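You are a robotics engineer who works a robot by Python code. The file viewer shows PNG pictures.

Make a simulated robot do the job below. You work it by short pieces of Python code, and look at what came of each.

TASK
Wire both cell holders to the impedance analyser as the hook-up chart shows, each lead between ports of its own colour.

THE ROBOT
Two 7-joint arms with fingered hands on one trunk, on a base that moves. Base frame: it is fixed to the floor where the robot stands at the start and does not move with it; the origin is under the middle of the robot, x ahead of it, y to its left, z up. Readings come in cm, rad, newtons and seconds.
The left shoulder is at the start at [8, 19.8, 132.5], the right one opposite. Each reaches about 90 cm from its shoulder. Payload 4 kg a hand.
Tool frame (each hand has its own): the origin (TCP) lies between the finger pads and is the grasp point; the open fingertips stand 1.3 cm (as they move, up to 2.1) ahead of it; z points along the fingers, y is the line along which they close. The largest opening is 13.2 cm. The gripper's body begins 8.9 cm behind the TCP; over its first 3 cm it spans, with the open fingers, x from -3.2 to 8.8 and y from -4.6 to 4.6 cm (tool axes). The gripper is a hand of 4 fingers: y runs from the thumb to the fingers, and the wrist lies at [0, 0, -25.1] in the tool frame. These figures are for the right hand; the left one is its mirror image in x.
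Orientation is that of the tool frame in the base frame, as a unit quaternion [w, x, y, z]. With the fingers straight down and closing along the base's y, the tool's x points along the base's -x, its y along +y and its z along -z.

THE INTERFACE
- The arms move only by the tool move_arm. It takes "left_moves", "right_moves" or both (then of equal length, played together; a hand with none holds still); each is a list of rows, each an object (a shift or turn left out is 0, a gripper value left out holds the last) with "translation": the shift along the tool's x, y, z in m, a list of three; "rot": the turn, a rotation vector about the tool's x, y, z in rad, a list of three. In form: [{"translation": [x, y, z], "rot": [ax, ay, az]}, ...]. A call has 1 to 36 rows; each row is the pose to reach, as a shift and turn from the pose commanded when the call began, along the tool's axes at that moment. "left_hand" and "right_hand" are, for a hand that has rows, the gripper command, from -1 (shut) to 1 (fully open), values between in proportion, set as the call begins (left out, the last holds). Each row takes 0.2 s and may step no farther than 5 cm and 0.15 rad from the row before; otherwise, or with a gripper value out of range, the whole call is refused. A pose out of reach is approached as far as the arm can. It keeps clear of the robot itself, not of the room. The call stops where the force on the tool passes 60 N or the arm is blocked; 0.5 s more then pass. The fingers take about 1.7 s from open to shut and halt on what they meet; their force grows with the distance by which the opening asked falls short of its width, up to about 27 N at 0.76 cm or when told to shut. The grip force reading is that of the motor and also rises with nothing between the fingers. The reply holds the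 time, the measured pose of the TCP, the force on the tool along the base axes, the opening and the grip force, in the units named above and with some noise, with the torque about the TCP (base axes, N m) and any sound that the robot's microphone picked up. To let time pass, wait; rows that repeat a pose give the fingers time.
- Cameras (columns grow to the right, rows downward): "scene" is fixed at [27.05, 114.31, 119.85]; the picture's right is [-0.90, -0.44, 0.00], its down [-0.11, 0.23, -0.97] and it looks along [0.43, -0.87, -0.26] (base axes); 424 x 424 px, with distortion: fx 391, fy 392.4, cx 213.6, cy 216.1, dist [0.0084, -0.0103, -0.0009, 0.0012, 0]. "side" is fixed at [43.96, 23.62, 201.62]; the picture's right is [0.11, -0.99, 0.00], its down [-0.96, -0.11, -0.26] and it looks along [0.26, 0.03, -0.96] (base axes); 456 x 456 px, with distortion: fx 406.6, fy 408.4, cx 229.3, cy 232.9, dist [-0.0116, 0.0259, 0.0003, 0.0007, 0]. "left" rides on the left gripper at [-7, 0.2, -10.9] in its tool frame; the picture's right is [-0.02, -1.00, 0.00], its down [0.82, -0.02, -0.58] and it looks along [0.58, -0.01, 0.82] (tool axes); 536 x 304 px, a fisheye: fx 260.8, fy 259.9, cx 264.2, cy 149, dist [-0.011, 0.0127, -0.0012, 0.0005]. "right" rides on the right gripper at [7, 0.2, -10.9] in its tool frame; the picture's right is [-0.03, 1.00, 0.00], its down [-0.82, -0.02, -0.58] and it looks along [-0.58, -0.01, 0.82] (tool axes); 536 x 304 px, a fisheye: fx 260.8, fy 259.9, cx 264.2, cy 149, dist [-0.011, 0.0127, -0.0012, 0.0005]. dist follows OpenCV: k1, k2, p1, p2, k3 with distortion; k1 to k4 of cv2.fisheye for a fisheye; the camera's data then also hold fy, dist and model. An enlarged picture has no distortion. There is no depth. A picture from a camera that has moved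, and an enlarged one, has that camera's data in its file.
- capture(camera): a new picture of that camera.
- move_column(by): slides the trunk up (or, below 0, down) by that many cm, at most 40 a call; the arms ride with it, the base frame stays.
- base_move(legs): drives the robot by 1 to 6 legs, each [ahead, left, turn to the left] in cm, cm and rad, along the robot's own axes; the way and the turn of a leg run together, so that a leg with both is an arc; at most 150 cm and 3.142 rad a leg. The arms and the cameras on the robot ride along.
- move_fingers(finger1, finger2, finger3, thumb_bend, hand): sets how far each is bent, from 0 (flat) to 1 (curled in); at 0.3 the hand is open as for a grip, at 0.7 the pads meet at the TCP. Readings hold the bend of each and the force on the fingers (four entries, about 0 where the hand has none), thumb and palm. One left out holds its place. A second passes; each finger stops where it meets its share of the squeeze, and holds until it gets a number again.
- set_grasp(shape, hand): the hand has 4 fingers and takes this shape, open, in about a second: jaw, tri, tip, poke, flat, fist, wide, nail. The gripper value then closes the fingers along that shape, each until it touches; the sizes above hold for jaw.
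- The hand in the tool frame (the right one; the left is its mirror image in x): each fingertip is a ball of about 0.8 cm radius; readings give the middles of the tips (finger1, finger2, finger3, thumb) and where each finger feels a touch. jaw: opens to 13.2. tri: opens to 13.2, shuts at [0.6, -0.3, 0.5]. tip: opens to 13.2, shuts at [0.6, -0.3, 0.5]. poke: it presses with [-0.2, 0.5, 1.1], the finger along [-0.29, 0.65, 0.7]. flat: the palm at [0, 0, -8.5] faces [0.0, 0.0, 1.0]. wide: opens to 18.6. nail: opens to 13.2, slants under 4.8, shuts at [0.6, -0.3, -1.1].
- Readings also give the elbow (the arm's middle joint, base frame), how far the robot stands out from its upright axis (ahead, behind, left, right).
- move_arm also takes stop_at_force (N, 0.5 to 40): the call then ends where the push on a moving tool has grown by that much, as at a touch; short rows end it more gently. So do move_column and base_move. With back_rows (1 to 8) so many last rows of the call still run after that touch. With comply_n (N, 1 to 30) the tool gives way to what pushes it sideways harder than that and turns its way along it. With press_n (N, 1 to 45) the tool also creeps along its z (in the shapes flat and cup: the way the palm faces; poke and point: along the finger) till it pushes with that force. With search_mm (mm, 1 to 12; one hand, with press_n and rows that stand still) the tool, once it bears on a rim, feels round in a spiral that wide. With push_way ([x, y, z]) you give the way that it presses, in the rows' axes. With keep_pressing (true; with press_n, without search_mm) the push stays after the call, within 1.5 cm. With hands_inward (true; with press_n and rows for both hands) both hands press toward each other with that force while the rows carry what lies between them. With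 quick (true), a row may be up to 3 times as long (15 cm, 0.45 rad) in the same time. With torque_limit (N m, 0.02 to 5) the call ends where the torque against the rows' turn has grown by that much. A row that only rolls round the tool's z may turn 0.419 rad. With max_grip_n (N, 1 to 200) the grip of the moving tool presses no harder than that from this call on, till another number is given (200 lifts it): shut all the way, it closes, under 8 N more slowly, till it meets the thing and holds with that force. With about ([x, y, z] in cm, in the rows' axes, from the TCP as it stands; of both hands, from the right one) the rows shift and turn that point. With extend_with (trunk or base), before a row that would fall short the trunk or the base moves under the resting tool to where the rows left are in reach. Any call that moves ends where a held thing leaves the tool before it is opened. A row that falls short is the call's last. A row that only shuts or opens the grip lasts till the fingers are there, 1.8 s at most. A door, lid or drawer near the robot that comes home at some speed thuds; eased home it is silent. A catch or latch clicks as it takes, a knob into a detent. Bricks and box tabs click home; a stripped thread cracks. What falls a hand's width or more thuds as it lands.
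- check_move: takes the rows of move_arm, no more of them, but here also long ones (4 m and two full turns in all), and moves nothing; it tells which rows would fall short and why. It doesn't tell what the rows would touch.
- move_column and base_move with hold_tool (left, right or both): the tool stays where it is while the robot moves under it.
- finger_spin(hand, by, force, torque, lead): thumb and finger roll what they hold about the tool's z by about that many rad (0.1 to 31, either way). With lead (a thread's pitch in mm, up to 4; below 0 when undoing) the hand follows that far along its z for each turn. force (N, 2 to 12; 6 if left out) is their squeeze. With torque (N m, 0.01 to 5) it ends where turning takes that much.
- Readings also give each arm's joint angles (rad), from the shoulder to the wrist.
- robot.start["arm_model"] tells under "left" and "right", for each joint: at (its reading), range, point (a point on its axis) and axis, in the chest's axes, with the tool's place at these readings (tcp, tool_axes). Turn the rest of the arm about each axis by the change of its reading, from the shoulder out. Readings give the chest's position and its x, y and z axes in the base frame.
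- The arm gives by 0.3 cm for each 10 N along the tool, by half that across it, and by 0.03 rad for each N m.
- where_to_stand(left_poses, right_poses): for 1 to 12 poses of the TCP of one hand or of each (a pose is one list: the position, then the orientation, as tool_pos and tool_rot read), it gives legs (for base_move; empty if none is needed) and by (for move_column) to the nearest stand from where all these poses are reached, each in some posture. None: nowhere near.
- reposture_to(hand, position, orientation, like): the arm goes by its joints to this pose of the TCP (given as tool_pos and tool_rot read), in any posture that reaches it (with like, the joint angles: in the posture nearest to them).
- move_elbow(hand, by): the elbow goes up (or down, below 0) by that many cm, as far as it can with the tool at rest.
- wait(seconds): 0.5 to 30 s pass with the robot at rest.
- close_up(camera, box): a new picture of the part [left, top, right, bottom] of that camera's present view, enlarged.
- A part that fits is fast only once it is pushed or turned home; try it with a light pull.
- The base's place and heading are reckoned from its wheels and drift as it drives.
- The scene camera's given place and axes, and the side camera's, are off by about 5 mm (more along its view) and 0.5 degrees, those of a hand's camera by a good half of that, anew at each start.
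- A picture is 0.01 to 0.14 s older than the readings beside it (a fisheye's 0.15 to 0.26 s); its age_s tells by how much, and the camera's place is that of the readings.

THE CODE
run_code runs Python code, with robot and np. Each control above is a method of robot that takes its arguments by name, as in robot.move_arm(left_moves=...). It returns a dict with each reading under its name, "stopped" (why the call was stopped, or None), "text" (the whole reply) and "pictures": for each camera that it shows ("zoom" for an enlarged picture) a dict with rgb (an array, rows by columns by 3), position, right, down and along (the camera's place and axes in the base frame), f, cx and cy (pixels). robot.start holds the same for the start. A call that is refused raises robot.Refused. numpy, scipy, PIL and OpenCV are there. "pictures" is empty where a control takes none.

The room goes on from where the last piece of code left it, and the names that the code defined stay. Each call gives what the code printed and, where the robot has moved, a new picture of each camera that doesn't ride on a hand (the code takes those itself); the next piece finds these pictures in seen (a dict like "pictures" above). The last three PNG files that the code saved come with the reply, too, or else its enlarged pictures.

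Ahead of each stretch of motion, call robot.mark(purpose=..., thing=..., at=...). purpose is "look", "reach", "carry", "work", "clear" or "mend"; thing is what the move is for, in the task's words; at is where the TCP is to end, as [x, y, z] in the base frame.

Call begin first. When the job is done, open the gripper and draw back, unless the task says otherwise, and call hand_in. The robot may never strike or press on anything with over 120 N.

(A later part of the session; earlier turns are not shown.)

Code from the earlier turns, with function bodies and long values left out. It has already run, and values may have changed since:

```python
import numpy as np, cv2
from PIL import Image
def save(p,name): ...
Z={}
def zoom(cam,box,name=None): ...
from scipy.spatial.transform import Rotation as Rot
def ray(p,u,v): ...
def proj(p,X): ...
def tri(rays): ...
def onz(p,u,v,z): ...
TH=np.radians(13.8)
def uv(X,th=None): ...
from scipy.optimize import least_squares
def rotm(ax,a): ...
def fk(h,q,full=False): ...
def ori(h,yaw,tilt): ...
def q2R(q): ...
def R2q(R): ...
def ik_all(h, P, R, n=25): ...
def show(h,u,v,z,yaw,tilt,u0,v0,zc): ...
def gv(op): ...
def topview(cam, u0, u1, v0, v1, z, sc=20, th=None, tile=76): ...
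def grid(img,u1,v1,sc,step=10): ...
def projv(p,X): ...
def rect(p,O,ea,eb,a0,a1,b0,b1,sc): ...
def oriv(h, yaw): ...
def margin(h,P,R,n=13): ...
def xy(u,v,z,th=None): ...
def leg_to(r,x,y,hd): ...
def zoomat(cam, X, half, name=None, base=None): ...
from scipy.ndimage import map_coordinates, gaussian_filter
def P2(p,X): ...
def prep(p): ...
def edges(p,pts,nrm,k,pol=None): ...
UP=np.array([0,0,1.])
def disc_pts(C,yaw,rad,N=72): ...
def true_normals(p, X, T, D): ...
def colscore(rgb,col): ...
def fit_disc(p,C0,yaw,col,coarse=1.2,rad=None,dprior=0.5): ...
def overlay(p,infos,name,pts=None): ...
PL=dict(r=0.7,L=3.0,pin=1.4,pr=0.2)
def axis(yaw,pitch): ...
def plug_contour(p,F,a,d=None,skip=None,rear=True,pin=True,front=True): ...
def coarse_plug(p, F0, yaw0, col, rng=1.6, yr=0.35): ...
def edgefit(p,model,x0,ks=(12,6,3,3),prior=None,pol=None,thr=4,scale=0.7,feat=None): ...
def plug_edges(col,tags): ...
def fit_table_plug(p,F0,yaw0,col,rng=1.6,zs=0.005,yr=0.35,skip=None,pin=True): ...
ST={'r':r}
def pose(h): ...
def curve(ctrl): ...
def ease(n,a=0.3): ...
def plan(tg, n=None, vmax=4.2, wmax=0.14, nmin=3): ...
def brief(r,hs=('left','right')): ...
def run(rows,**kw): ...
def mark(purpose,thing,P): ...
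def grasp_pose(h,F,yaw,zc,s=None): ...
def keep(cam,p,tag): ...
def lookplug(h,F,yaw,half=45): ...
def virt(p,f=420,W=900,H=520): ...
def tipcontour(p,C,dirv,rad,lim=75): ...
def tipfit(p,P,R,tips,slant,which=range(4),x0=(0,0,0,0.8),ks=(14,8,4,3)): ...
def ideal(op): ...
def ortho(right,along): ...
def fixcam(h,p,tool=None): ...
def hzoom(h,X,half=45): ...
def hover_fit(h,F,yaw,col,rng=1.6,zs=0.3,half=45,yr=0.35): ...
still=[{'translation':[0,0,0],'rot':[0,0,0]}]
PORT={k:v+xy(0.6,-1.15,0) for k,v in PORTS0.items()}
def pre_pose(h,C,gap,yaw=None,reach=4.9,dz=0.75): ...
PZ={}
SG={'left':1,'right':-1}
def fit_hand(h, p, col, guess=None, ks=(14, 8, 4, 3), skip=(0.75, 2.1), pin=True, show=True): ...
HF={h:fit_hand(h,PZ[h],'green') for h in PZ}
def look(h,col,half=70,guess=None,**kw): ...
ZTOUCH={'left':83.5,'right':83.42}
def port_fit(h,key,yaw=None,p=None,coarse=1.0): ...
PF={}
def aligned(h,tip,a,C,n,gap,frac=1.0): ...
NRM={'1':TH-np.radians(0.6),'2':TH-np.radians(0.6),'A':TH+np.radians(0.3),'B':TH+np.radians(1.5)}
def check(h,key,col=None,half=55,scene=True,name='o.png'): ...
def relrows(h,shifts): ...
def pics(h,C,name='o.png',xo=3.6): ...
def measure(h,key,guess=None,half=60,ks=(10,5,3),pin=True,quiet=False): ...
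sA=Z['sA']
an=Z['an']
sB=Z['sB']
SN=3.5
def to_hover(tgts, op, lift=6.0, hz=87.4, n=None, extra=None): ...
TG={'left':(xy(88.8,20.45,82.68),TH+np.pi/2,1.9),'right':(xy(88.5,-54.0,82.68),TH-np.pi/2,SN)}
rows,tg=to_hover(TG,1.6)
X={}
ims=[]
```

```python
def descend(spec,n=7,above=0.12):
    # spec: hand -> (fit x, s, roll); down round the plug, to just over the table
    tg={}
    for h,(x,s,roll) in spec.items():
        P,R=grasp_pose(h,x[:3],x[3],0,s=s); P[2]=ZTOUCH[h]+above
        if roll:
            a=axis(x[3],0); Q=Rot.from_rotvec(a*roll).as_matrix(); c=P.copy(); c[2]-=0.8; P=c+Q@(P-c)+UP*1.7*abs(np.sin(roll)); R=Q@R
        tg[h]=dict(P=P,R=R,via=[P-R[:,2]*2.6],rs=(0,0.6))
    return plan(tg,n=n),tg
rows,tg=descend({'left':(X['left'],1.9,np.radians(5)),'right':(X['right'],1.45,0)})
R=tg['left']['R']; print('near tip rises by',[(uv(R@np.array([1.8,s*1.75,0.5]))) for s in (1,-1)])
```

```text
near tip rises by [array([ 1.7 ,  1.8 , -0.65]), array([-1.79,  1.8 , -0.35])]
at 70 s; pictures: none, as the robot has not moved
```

```python
mark('reach','plugs of the first blue lead',tg['left']['P'])
r=run(rows)
both=lambda n:{'left_moves':still*n,'right_moves':still*n}
r=run(both(3),press_n=5)
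for h in ('left','right'): print(r[h+'_fingertips'],r.get(h+'_touch'))
look('left','blue',guess=[3.7,0,0.9,0,0],skip=None); look('right','blue',guess=[3.25,0,0.8,0,0],skip=None)
Image.fromarray(np.hstack([overlay(PZ[h],[HF[h]],None) for h in ('left','right')])).save('o.png'); zoom('scene',[130,240,180,290],'c1');
```

```text
t 71.5 stopped: None
  left uvz [88.61 16.56 83.89] yaw 90.0 zax [-0.091, -0.0] F [0.41 0.   0.  ] op 1.99 grip 0.0 [0.0, 0.0, 0.0, 0.1, 0.1, 0.0]
  right uvz [ 88.29 -50.48  83.48] yaw -90.3 zax [-0.003, 0.0] F [0.51 0.8  0.8 ] op 1.8 grip 0.0 [0.5, 0.0, 0.1, 0.0, 0.0, 0.0]
t 72.5 stopped: None
  left uvz [88.62 16.6  83.64] yaw 90.1 zax [-0.09, 0.001] F [-0.37  0.6   6.2 ] op 2.0 grip 0.1 [1.4, 1.2, 0.0, 0.0, 0.0, 0.1]
  right uvz [ 88.32 -50.54  83.45] yaw -90.3 zax [0.001, -0.002] F [-0.22  1.6   5.7 ] op 1.8 grip 0.1 [1.6, 0.4, 1.3, 0.0, 1.8, 0.0]
[[-1.79, 1.69, 0.49], [1.8, 1.67, 0.51], [1.86, -1.74, 0.51], [-1.78, -1.68, 0.48]] [[-1.84, 1.63, 1.34], [1.81, 1.6, 1.39], None, None]
[[1.78, 1.62, 0.49], [-1.78, 1.74, 0.56], [-1.88, -1.74, 0.48], [1.92, -1.66, 0.54]] [[1.88, 1.44, 1.44], [-1.82, 1.5, 1.41], [-1.79, -1.53, 1.37], [1.8, -1.88, 1.43]]
left in hand: front [3.61, 0.07, 0.88] yaw 0.1 pitch 0.3 axis z at pinch 0.89 inl 0.98 tip [88.61 21.62 82.77]
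right in hand: front [3.14, -0.08, 0.71] yaw -0.1 pitch -0.9 axis z at pinch 0.69 inl 0.94 tip [ 88.22 -55.09  82.73]
at 73 s; pictures: scene, side, o.png, c1.png
```

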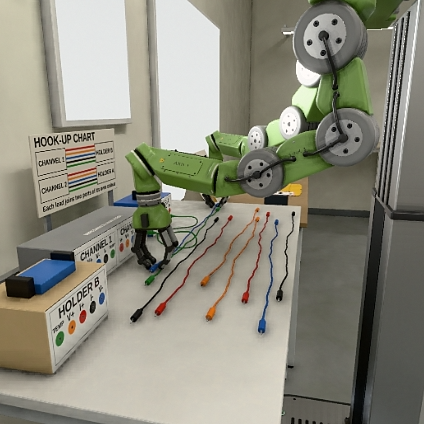

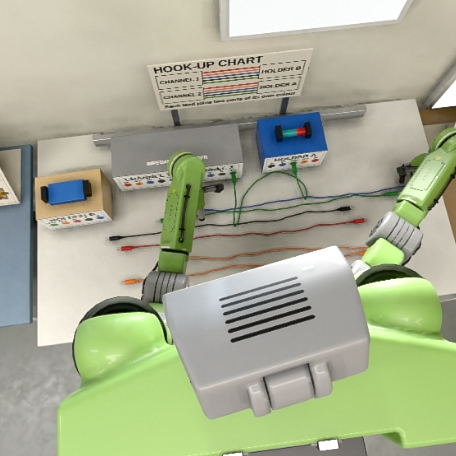

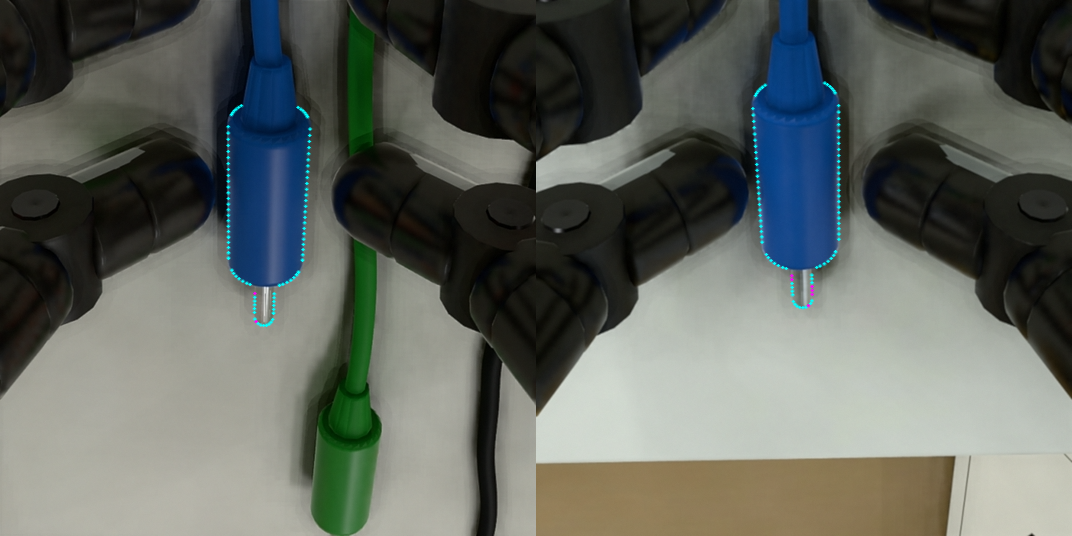

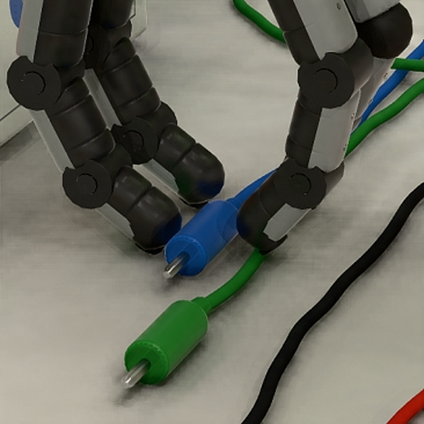

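```python
r=run(both(5),press_n=4,left_hand=-1,right_hand=-1,max_grip_n=10)
for h in ('left','right'): print(r[h+'_fingertips'],r.get(h+'_touch'))
look('left','blue',guess=HF['left']['x']); look('right','blue',guess=HF['right']['x'])
Image.fromarray(np.hstack([overlay(PZ[h],[HF[h]],None) for h in ('left','right')])).save('o.png'); zoom('scene',[130,240,180,290],'c1');
pw=zoom('left',[180,10,350,180],'lw')
```

```text
t 74.2 stopped: None
  left uvz [88.7  16.54 83.67] yaw 89.9 zax [-0.088, -0.001] F [-0.24  0.27  2.6 ] op 0.0 grip 5.0 [0.1, 5.4, 4.9, 0.0, 0.1, 0.1]
  right uvz [ 88.43 -50.51  83.64] yaw -90.3 zax [0.004, -0.002] F [-0.24 -0.97  4.1 ] op 0.0 grip 5.0 [1.0, 8.3, 8.2, 0.1, 0.1, 0.0]
[[-1.9, 0.37, 0.55], [1.78, 0.6, 0.63], [1.8, -1.62, 0.52], [-1.75, -0.71, 0.47]] [None, [1.77, 0.04, 0.86], [1.9, -1.08, 0.78], None]
[[1.79, 0.67, 0.59], [-1.76, 1.13, 0.42], [-1.79, -1.06, 0.38], [1.88, -0.44, 0.56]] [[1.81, 0.57, 1.52], [-1.87, 0.66, 0.78], [-1.9, -0.61, 0.62], None]
left in hand: front [4.1, 0.03, 1.01] yaw -4.7 pitch 31.6 axis z at pinch 2.43 inl 0.08 tip [88.61 21.84 83.4 ]
right in hand: front [3.1, -0.02, 0.87] yaw -2.9 pitch -0.6 axis z at pinch 0.86 inl 0.75 tip [ 88.32 -55.03  82.76]
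at 78 s; pictures: scene, side, o.png, c1.png, lw.png
```

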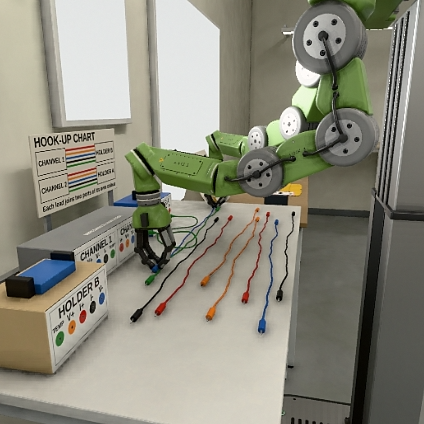

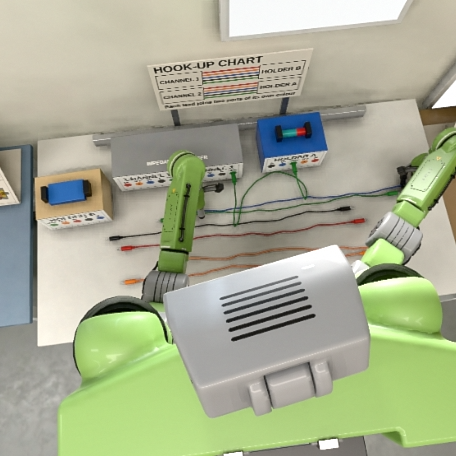

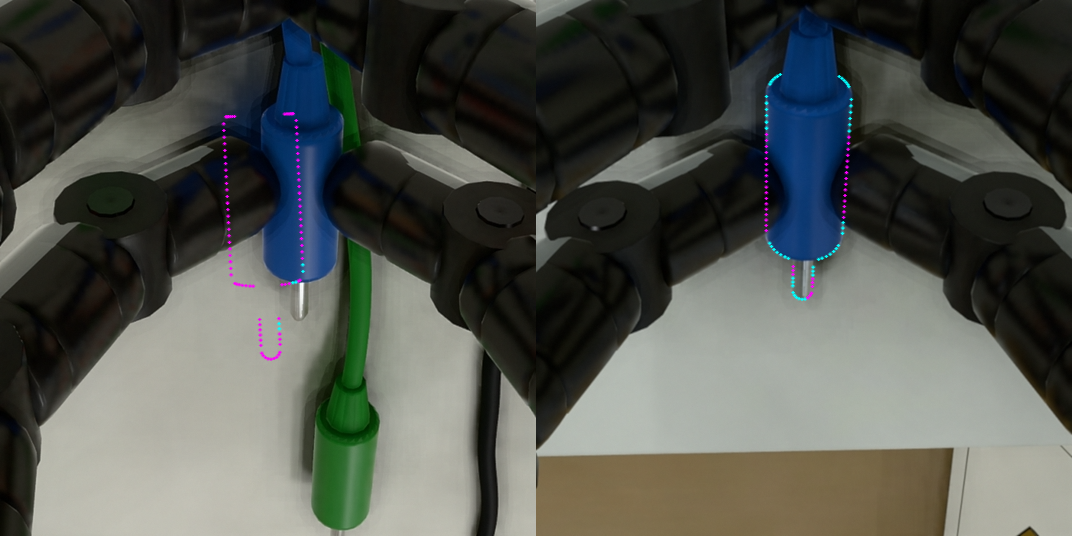

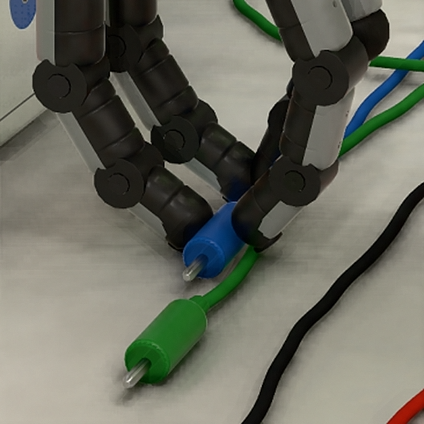

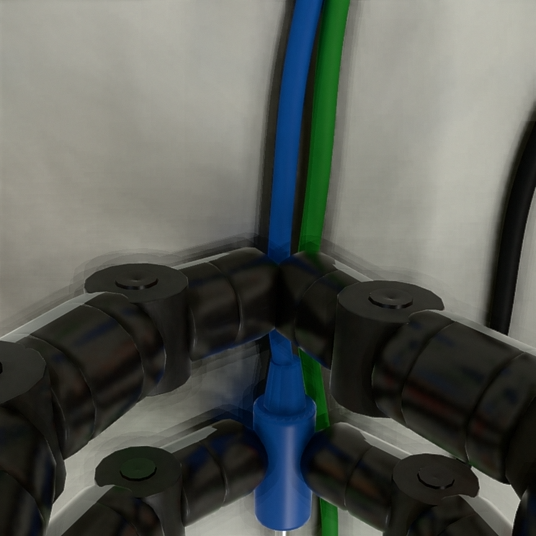

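```python
def look(h,col,half=60,guess=None,front=3.5,**kw):
    P,R=pose(h); ft=np.array(ST['r'][h+'_fingertips']); y=(ft[1,1]+ft[2,1])/2
    p=hzoom(h,P+R@np.array([(front-0.3)*SG[h],y,0.9]),half); PZ[h]=p
    HF[h]=fit_hand(h,p,col,guess=guess if guess is not None else [front,y,0.95,0,0.03],**kw); return p
tg={h:dict(P=pose(h)[0]+xy(0,-0.3*SG[h],3.5)) for h in ('left','right')}
mark('carry','first blue lead',tg['left']['P'])
r=run(plan(tg,n=5))
for h in ('left','right'): print(r[h+'_fingertips'],r.get(h+'_touch'))
look('left','blue',front=3.6); look('right','blue',front=3.1)
Image.fromarray(np.hstack([overlay(PZ[h],[HF[h]],None) for h in ('left','right')])).save('o.png'); zoom('scene',[130,225,190,285],'c1');
```

```text
t 79.6 stopped: None
  left uvz [88.67 16.27 87.02] yaw 89.9 zax [-0.088, 0.002] F [ 0.44 -0.31 -0.1 ] op 0.0 grip 5.0 [0.0, 5.0, 4.9, 0.0, 0.1, 0.0]
  right uvz [ 88.46 -50.13  86.92] yaw -90.3 zax [0.004, -0.002] F [ 0.22 -0.36 -0.3 ] op 0.0 grip 4.6 [0.0, 4.1, 3.9, 0.0, 0.0, 0.0]
[[-1.9, 0.37, 0.55], [1.78, 0.6, 0.63], [1.8, -1.62, 0.52], [-1.75, -0.71, 0.47]] [None, [1.82, 0.06, 0.75], [1.86, -0.98, 0.7], None]
[[1.79, 0.67, 0.59], [-1.81, 1.2, 0.52], [-1.79, -1.06, 0.38], [1.88, -0.44, 0.56]] [None, [-1.82, 0.54, 0.7], [-1.9, -0.5, 0.74], None]
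left in hand: front [3.61, -0.54, 1.07] yaw -1.9 pitch -1.4 axis z at pinch 1.03 inl 0.94 tip [87.99 21.29 85.98]
right in hand: front [3.12, -0.03, 1.09] yaw -3.2 pitch -3.4 axis z at pinch 1.01 inl 0.86 tip [ 88.32 -54.65  85.76]
at 82 s; pictures: scene, side, o.png, c1.png
```

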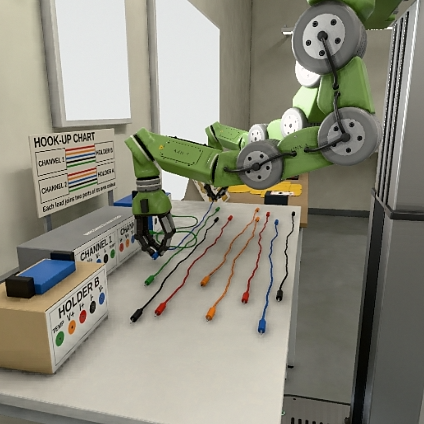

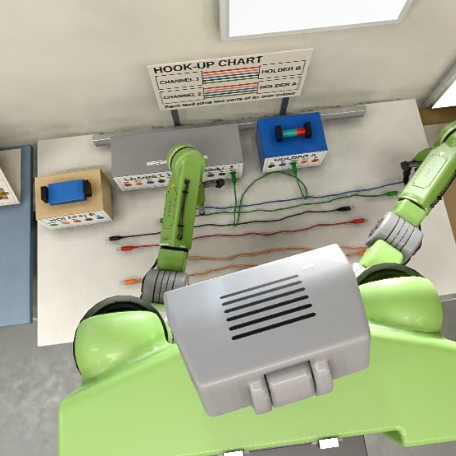

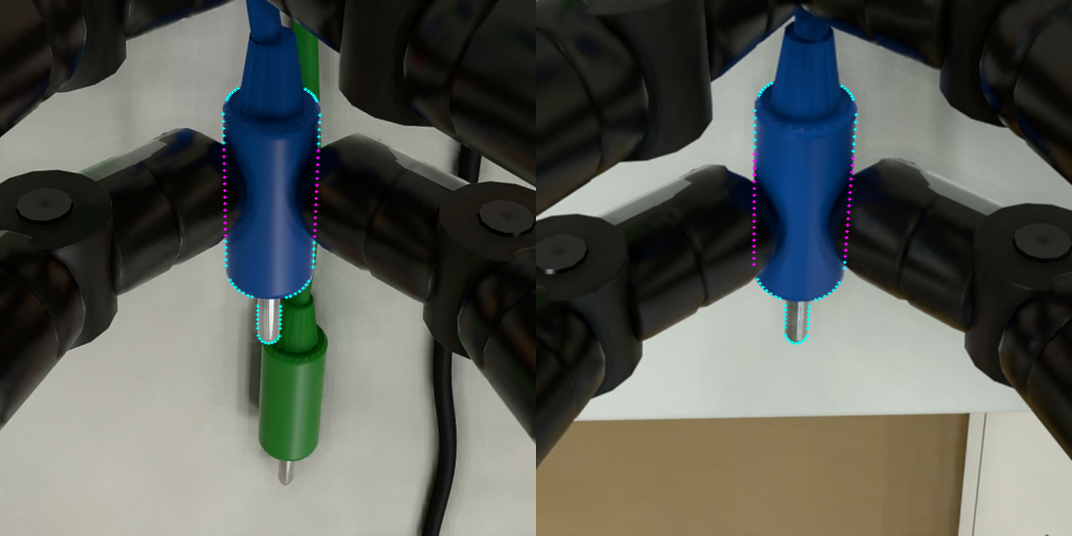

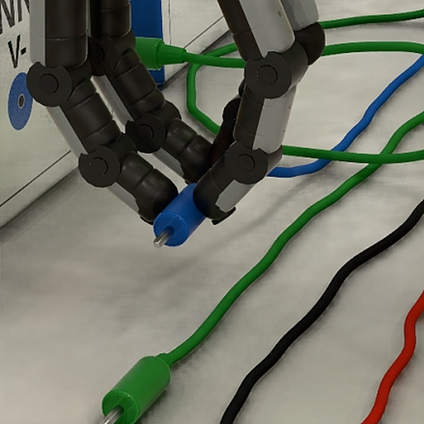

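```python
def set_ports(box,col,C):
    order={'1':'red orange blue black green','2':'red orange blue black green','A':'black blue green orange red','B':'green orange red black blue'}[box].split()
    t=axis(NRM[box]+np.pi/2,0)
    for i,c_ in enumerate(order): PORT[box,c_]=np.array(C)-t*3.4*(i-order.index(col))
set_ports('2','green',xy(97.77,3.66,86.74)); set_ports('A','green',xy(98.5,-15.05,86.75))
def inhand(h):
    P,R=PZ[h]['tool']; return R.T@(HF[h]['tip']-P), R.T@HF[h]['a']
def port_pose(h,key,gap,roll=0,C=None,ih=None):
    tt,at=ih or inhand(h); n=axis(NRM[key[0]],0); R0=Rot.from_rotvec(n*roll).as_matrix()@oriv(h,NRM[key[0]])
    w=np.cross(R0@at,n); R=Rot.from_rotvec(w*np.arcsin(np.linalg.norm(w))/max(np.linalg.norm(w),1e-9)).as_matrix()@R0
    return (PORT[key] if C is None else C)-gap*n-R@tt,R
def carry(keys,gap=1.0,up={'left':7,'right':7},back=3.0,rs={},roll={},vmax=3.4,hold={}):
    tg={}
    for h,key in keys.items():
        P0,_=pose(h); P,R=port_pose(h,key,gap,roll.get(h,0)); a=uv(P0); b=uv(P); d=np.sign(b[1]-a[1]); zt=b[2]+up[h]
        tg[h]=dict(P=P,R=R,via=[xy(a[0],a[1]+d*0.5,zt),xy(min(b[0]-back,a[0]*0.3+b[0]*0.7),b[1]-d*0.5,zt),xy(b[0]-0.6,b[1],b[2]+2.0)],rs=rs.get(h,(0.1,0.78)))
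    rows=plan(tg,vmax=vmax,wmax=0.13)
    c=robot.check_move(**rows)['text'].split('\n'); print(len(list(rows.values())[0]),[l for l in c if 'fingertips' not in l])
    return rows,tg
KEYS={'left':('2','blue'),'right':('A','blue')}
rows,tg=carry(KEYS,up={'left':4,'right':8})
for h in tg: print(h,np.array([uv(p) for p,_ in ST['plan'][h]])[::2].round(1).tolist())
r=run(rows)
def measure2(keys,front=None,pin=True):
    ims=[]
    for h,key in keys.items(): ims.append(measure(h,key,guess=HF[h]['x'],ks=(14,7,3),pin=pin))
    Image.fromarray(np.hstack(ims)).save('o.png')
measure2(KEYS)
Image.fromarray(grid(topview('side',70,100,-58,52,82.5,sc=12),100,52,12)).save('tv.png'); zoom('scene',[120,195,200,275],'c1');
```

```text
26 ['every row is in reach']
left [[88.7, 16.3, 87.1], [88.7, 16.2, 87.4], [88.7, 16.1, 88.2], [88.7, 15.8, 89.4], [88.7, 15.2, 90.7], [88.7, 14.1, 91.5], [88.7, 12.7, 91.7], [89.0, 11.4, 91.5], [89.8, 10.4, 90.9], [90.7, 10.2, 89.9], [91.4, 10.1, 88.8], [91.7, 10.1, 88.1], [91.8, 10.1, 87.8]]
right [[88.5, -50.1, 87.2], [88.5, -49.9, 88.4], [88.5, -48.6, 90.9], [88.6, -45.0, 93.5], [88.8, -40.1, 94.9], [89.0, -35.1, 95.5], [89.2, -29.9, 95.6], [89.5, -24.8, 95.6], [89.8, -19.8, 95.2], [90.3, -14.8, 94.5], [91.5, -12.0, 91.8], [92.4, -11.8, 89.1], [92.8, -11.8, 87.9]]
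t 88.2 stopped: None
  left uvz [91.78 10.06 87.81] yaw -2.3 zax [0.021, -0.007] F [-0.66  0.26  0.7 ] op 0.0 grip 9.2 [0.1, 0.0, 0.1, 0.0, 0.1, 0.0]
  right uvz [ 92.72 -11.85  87.69] yaw 3.4 zax [0.06, 0.003] F [-0.    0.41 -0.6 ] op 0.0 grip 5.3 [0.0, 0.0, 0.1, 0.1, 0.0, 0.0]
left in hand: front [2.95, -1.23, 0.61] yaw 36.7 pitch 14.5 axis z at pinch 0.91 inl 0.07 tip [95.84 10.3  87.64]
left ('2', 'blue') port [97.74 10.44 86.89] inl 1.0
  hole - tip (u,v,z): [ 1.9   0.14 -0.74]
right in hand: front [3.04, -0.18, 1.12] yaw -5.8 pitch 7.0 axis z at pinch 1.27 inl 0.32 tip [ 97.21 -11.91  87.01]
right ('A', 'blue') port [ 98.61 -11.59  86.85] inl 1.0
  hole - tip (u,v,z): [ 1.4   0.31 -0.17]
at 88 s; pictures: scene, side, o.png, tv.png, c1.png
```

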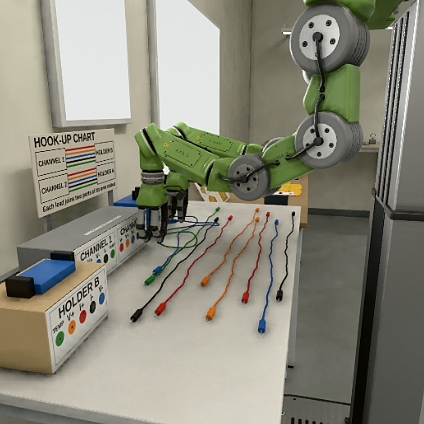

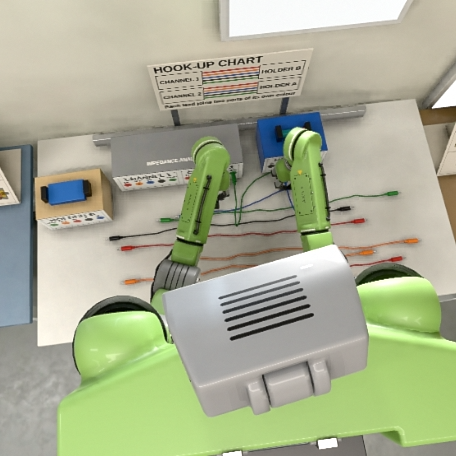

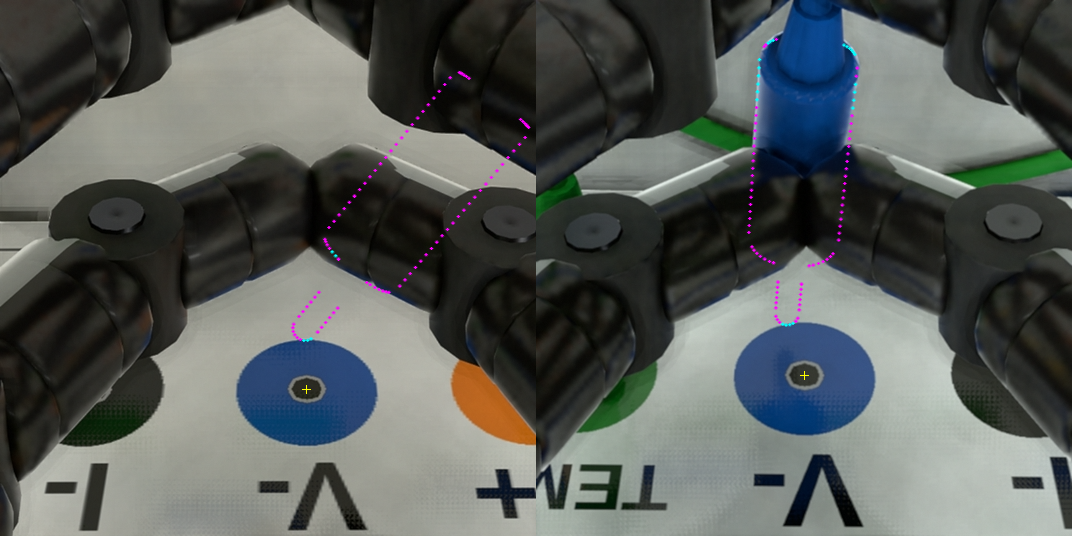

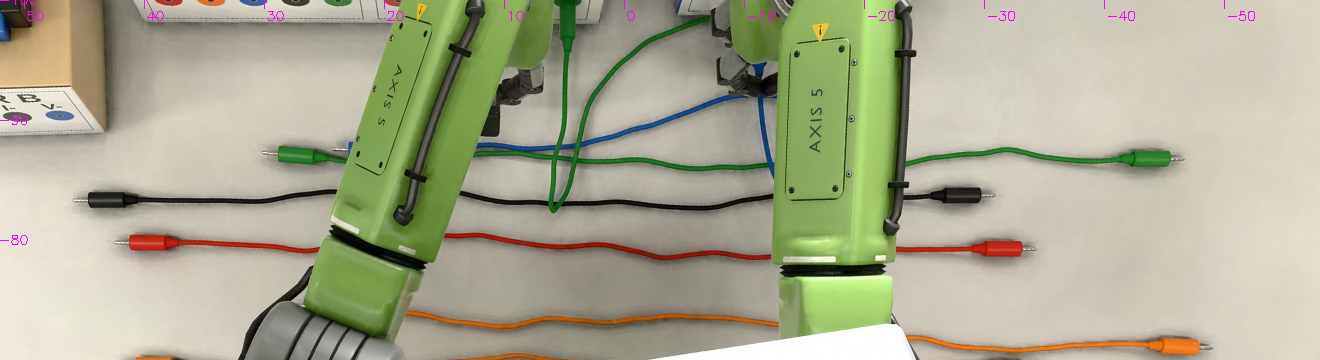

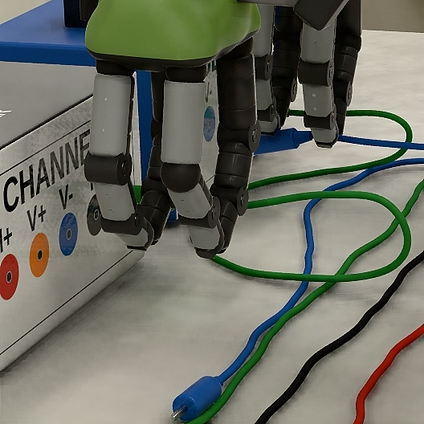

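```python
for h in ('left','right'): print(r[h+'_fingertips'],r[h+'_bend'],r.get(h+'_touch'))
a=zoom('scene',[158,208,194,238],'c1')
pr=robot.capture(camera='right')['pictures']['right']; pl=robot.capture(camera='left')['pictures']['left']
Image.fromarray(np.vstack([cv2.resize(pl['rgb'],None,fx=1.8,fy=1.8,interpolation=cv2.INTER_CUBIC),cv2.resize(pr['rgb'],None,fx=1.8,fy=1.8,interpolation=cv2.INTER_CUBIC)])).save('o.png')
zoom('scene',[135,245,180,295],'c2');
```

```text
[[-1.84, 0.17, 0.5], [1.74, 0.13, 0.21], [1.72, -1.09, 0.48], [-1.8, -0.61, 0.51]] [0.72, 0.73, 0.69, 0.7] None
[[1.79, 0.67, 0.59], [-1.82, 0.73, 0.35], [-1.73, -0.69, 0.29], [1.88, -0.44, 0.56]] [0.7, 0.71, 0.71, 0.7] None
at 88 s; pictures: c1.png, o.png, c2.png
```

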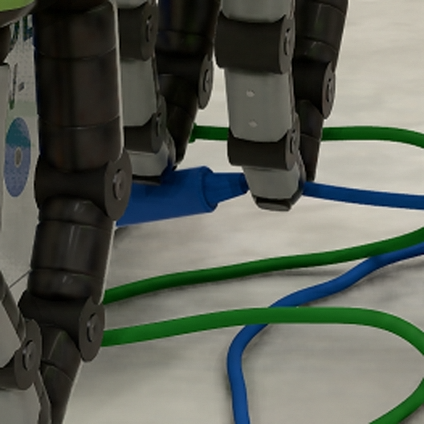

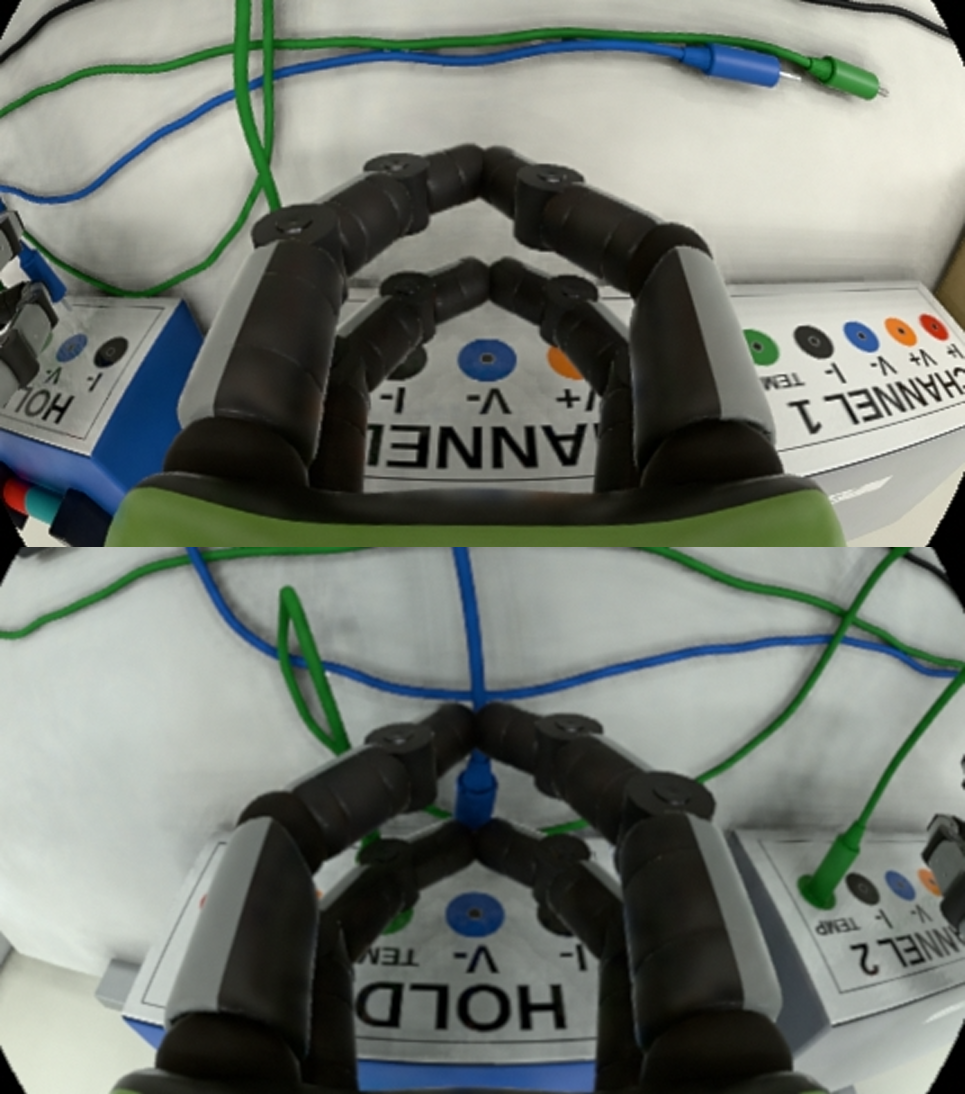

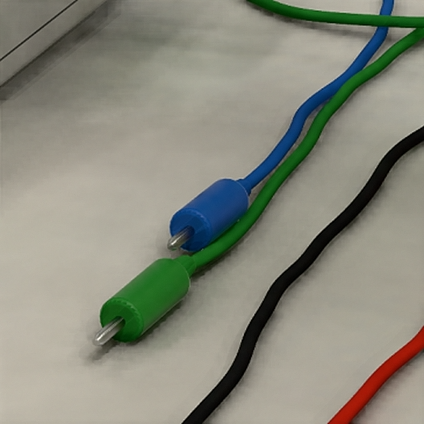

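```python
pa=fixcam('left',zoom('left',[0,115,80,215])); P,R=pose('right'); pb=hzoom('right',P+R@np.array([-1.2,0,1.5]),45)
Image.fromarray(np.hstack([pa['rgb'],pb['rgb']])).save('o.png'); print(pa['f'])
```

```text
667.8
at 88 s; pictures: o.png
```

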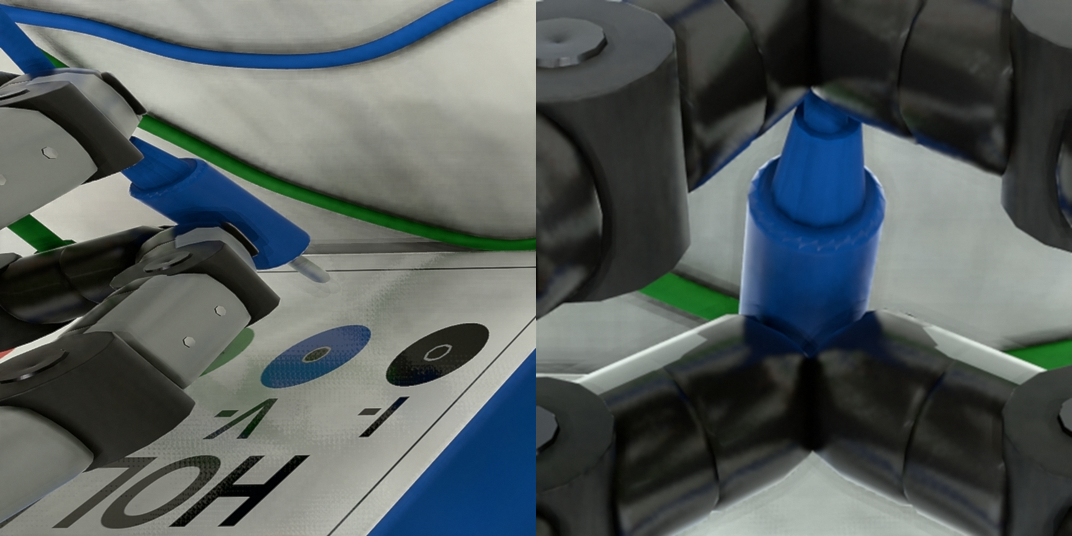

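```python
def multifit(views,x0,col,ks=(10,6,3,3),prior=None):
    x=np.array(x0,float); out=[]
    for k in ks:
        T=[]
        for p in views:
            X,Xo,w,tags=plug_contour(p,x[:3],axis(x[3],x[4])); pts=P2(p,X); n=P2(p,Xo)-pts; n/=np.linalg.norm(n,axis=1,keepdims=True)
            offs,st=plug_edges(col,tags)(p,pts,n,k,None); S_=colscore(p['rgb'],col); q=pts-n*4+n*offs[:,None]
            inside=map_coordinates(S_,[q[:,1],q[:,0]],order=1,mode='nearest')>0.3
            ok=w*(st>4)*np.where(np.isin(tags,['pin','tip']),p.get('pinw',1),inside)*(p['mask'](pts) if 'mask' in p else 1)
            T.append((pts+offs[:,None]*n,n,ok))
        err=lambda y:np.concatenate([np.sum((P2(p,plug_contour(p,y[:3],axis(y[3],y[4]))[0])-t)*n,1)*ok for p,(t,n,ok) in zip(views,T)])
        x=least_squares(err,x,loss='cauchy',f_scale=max(0.8,k/4),x_scale=0.05).x
    for p,(t,n,ok) in zip(views,T):
        pts=P2(p,plug_contour(p,x[:3],axis(x[3],x[4]))[0]); out.append(dict(pts=pts,ok=ok,e=np.sum((pts-t)*n,1)))
    return x,out
def side_align(p,key,Cref):
    # shift the picture's camera so that the port falls where the reference says
    x,inf=fit_disc(p,Cref,NRM[key[0]],key[1],coarse=0.8,dprior=0.3)
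    o,d=ray(p,*inf['px']); e=(Cref-o)-d*((Cref-o)@d); p['position']=p['position']+e; print('camera shift',uv(e),inf['inl']); return p
key=('A','blue'); CA=PF[key][0]; side_align(pa,key,CA)
rear,_=tri([ray(pa,165,178),ray(pb,282,205)]); o,d=ray(pa,326,279); tip0=o+d*((uv(rear)[1]-uv(o)[1])/uv(d)[1])
a0=(tip0-rear)/np.linalg.norm(tip0-rear); print(uv(rear),uv(tip0),np.linalg.norm(tip0-rear))
pb['pinw']=0; pb['mask']=lambda q:q[:,1]<305; pa['mask']=lambda q:~((q[:,0]>170)&(q[:,0]<255)&(q[:,1]>215+(q[:,0]-215)*0.25))
x,infs2=multifit([pa,pb],[*(rear+a0*PL['L']),np.arctan2(a0[1],a0[0]),np.arcsin(a0[2])],'blue')
a_=axis(x[3],x[4]); tip=x[:3]+PL['pin']*a_; print('tip',uv(tip),'yaw',np.degrees(x[3]-TH),'pitch',np.degrees(x[4]),'port',uv(CA),'in tool',R.T@(x[:3]-P))
Image.fromarray(np.hstack([overlay(pa,[infs2[0]],None),overlay(pb,[infs2[1]],None)])).save('o.png')
```

```text
camera shift [-0.01  0.   -0.02] 1.0
[ 93.15 -11.7   86.3 ] [ 97.16 -11.7   85.4 ] 4.118338301012994
tip [ 97.28 -11.89  85.3 ] yaw -2.466213945191376 pitch -12.78114030486768 port [ 98.61 -11.59  86.85] in tool [-3.05 -0.17  2.26]
at 88 s; pictures: o.png
```

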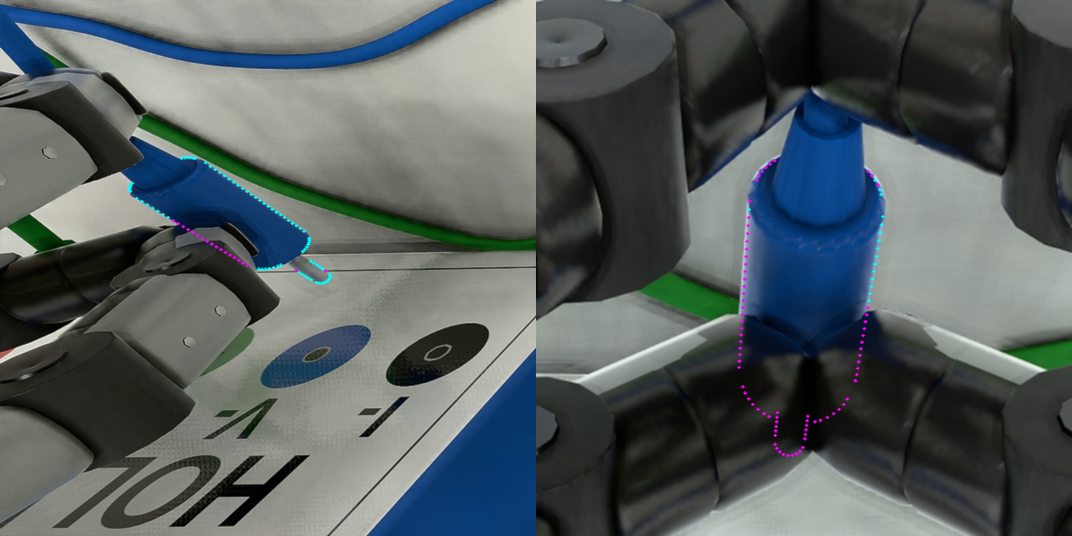

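```python
h='right'; n_=axis(NRM['A'],0)
P,R=aligned(h,tip,a_,CA,n_,0.5); P0,R0=pose(h); ih=(R0.T@(x[:3]-P0),R0.T@a_)
mark('mend','blue plug hanging from the right hand',P)
rows=plan({h:dict(P=P,R=R,via=[P-n_*0.6])},nmin=6); print(robot.check_move(**rows)['text'].split('\n')[0])
r=run(rows)
def two_view(ih):
    P,R=pose('right'); F=P+R@ih[0]; a=R@ih[1]
    pa=fixcam('left',zoom('left',[0,120,80,220])); pb=hzoom('right',P+R@np.array([-1.2,0,1.5]),45)
    C,inf=port_fit('right',key,NRM['A'],coarse=0.6); 
    if inf['inl']<0.55: C=CA
    side_align(pa,key,C); pb['pinw']=0; pb['mask']=lambda q:q[:,1]<305
    x,infs2=multifit([pa,pb],[*F,np.arctan2(a[1],a[0]),np.arcsin(a[2])],'blue',ks=(12,6,3,3))
    a=axis(x[3],x[4]); tip=x[:3]+PL['pin']*a; print('hole-tip',uv(C-tip),'yaw',np.degrees(x[3]-TH),'pitch',np.degrees(x[4]))
    Image.fromarray(np.hstack([overlay(pa,[infs2[0]],None),overlay(pb,[infs2[1]],None)])).save('o.png'); return x,tip,a,C
x,tip,a_,C=two_view(ih); zoom('scene',[158,208,194,238],'c1');
```

```text
every row is in reach
t 90.1 stopped: None
  right uvz [ 93.14 -11.89  88.17] yaw 6.3 zax [0.277, 0.015] F [-0.29  0.07 -0.3 ] op 0.0 grip 6.9 [0.0, 0.1, 0.1, 0.0, 0.1, 0.1]
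right ('A', 'blue') port [ 98.79 -11.71  86.84] inl 0.42
camera shift [-0.02 -0.01  0.01] 0.97
hole-tip [0.44 0.19 0.17] yaw -0.8765893221415516 pitch -1.0280496461418218
at 90 s; pictures: scene, side, o.png, c1.png
```

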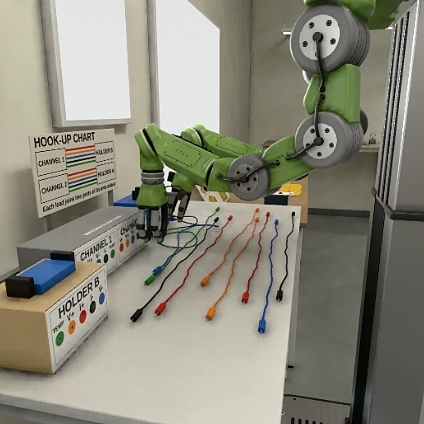

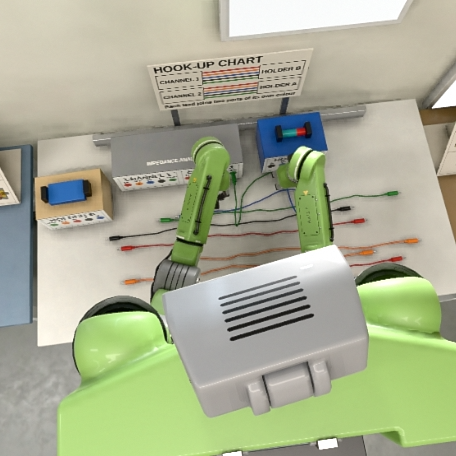

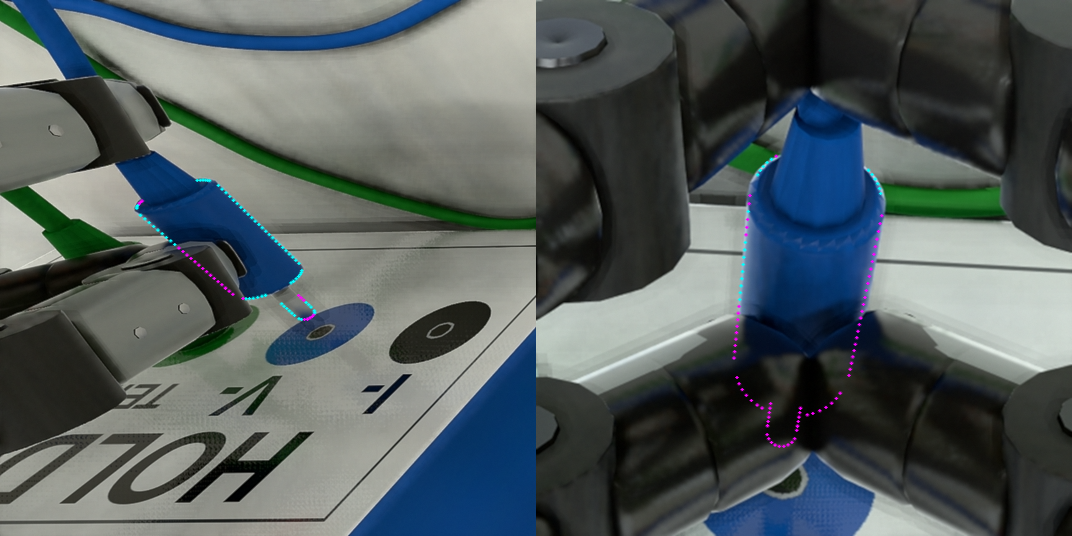

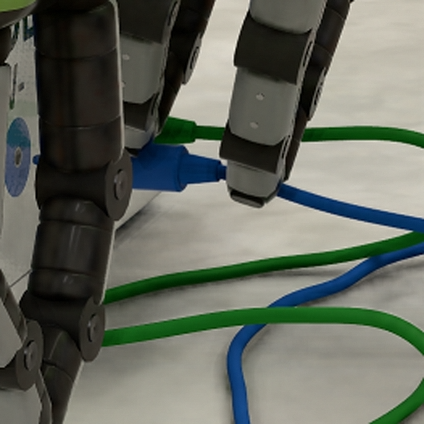

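```python
P0,_=pose(h); lat=xy(0,0.07,0.07)
sh=[lat+n_*d for d in np.arange(0.12,1.45,0.12)]
r=run(relrows(h,sh+[sh[-1]]),stop_at_force=2.5); print('moved',uv(pose(h)[0]-P0))
x,tip,a_,C=two_view(ih); zoom('scene',[158,208,194,238],'c1');
```

```text
t 92.6 stopped: stopped in row 10 (right hand): the force on the tool changed by as much as was asked; the commanded pose now lies on the row's line, as far along as the tool got
  right uvz [ 94.05 -11.8   88.04] yaw 6.3 zax [0.277, 0.015] F [-1.31 -0.3   0.7 ] op 0.0 grip 4.7 [0.0, 0.0, 0.0, 0.0, 0.0, 0.0]
  >> stopped in row 10 (right hand): the force on the tool changed by as much as was asked; the commanded pose now lies on the row's line, as far along as the tool got
moved [ 0.91  0.09 -0.13]
right ('A', 'blue') port [ 95.72 -12.26  88.65] inl 0.17
camera shift [ 0.  0. -0.] 0.88
hole-tip [-0.4   0.05  0.03] yaw 0.012287675207007664 pitch 2.1157988186738375
at 93 s; pictures: scene, side, o.png, c1.png
```

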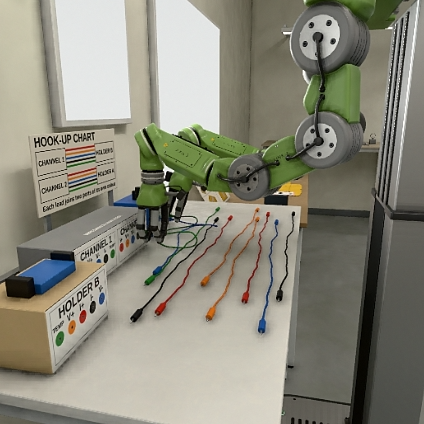

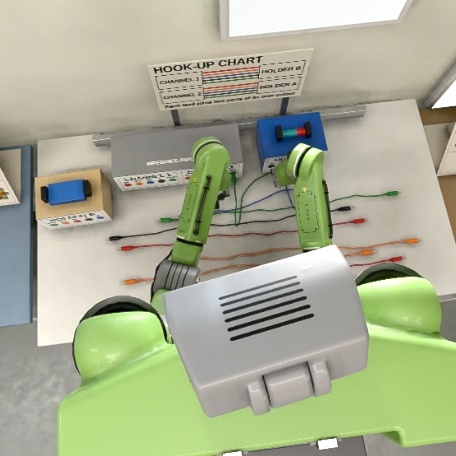

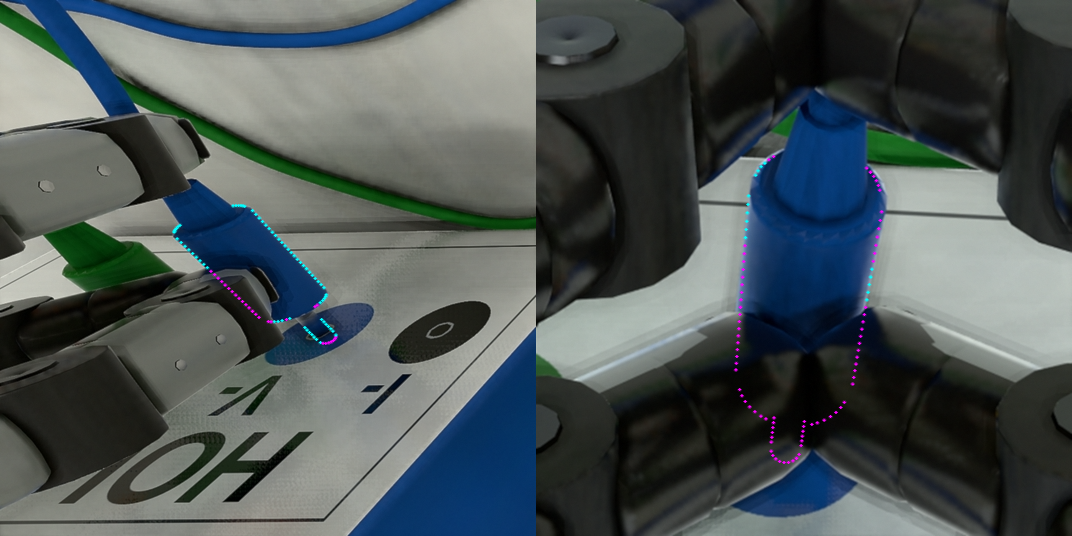

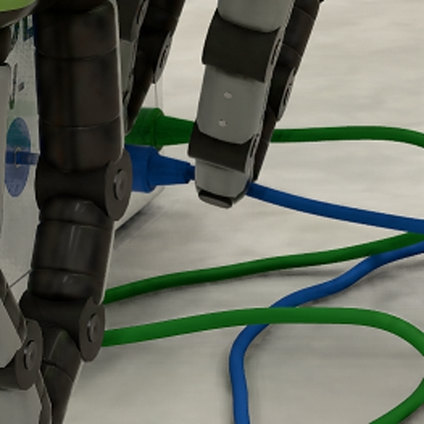

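```python
P0,_=pose(h); lat=xy(0,0.0,0.12)
sh=[lat+n_*d for d in np.arange(0.1,0.85,0.1)]
r=run(relrows(h,sh+[sh[-1]]),stop_at_force=5); print('moved',uv(pose(h)[0]-P0))
x,tip,a_,C=two_view(ih); zoom('scene',[158,208,194,238],'c1');
```

```text
t 94.8 stopped: stopped in row 8 (right hand): the force on the tool changed by as much as was asked; the commanded pose now lies on the row's line, as far along as the tool got
  right uvz [ 94.46 -11.65  88.25] yaw 6.4 zax [0.275, 0.016] F [-2.78 -1.68 -0.2 ] op 0.0 grip 4.9 [0.1, 0.0, 0.0, 0.1, 0.0, 0.0]
  >> stopped in row 8 (right hand): the force on the tool changed by as much as was asked; the commanded pose now lies on the row's line, as far along as the tool got
moved [0.41 0.16 0.21]
right ('A', 'blue') port [ 98.4  -11.35  86.17] inl 0.11
camera shift [ 0.02  0.05 -0.06] 0.54
hole-tip [-0.76 -0.05  0.05] yaw -1.0412818331549982 pitch -0.415511594235714
at 95 s; pictures: scene, side, o.png, c1.png
```

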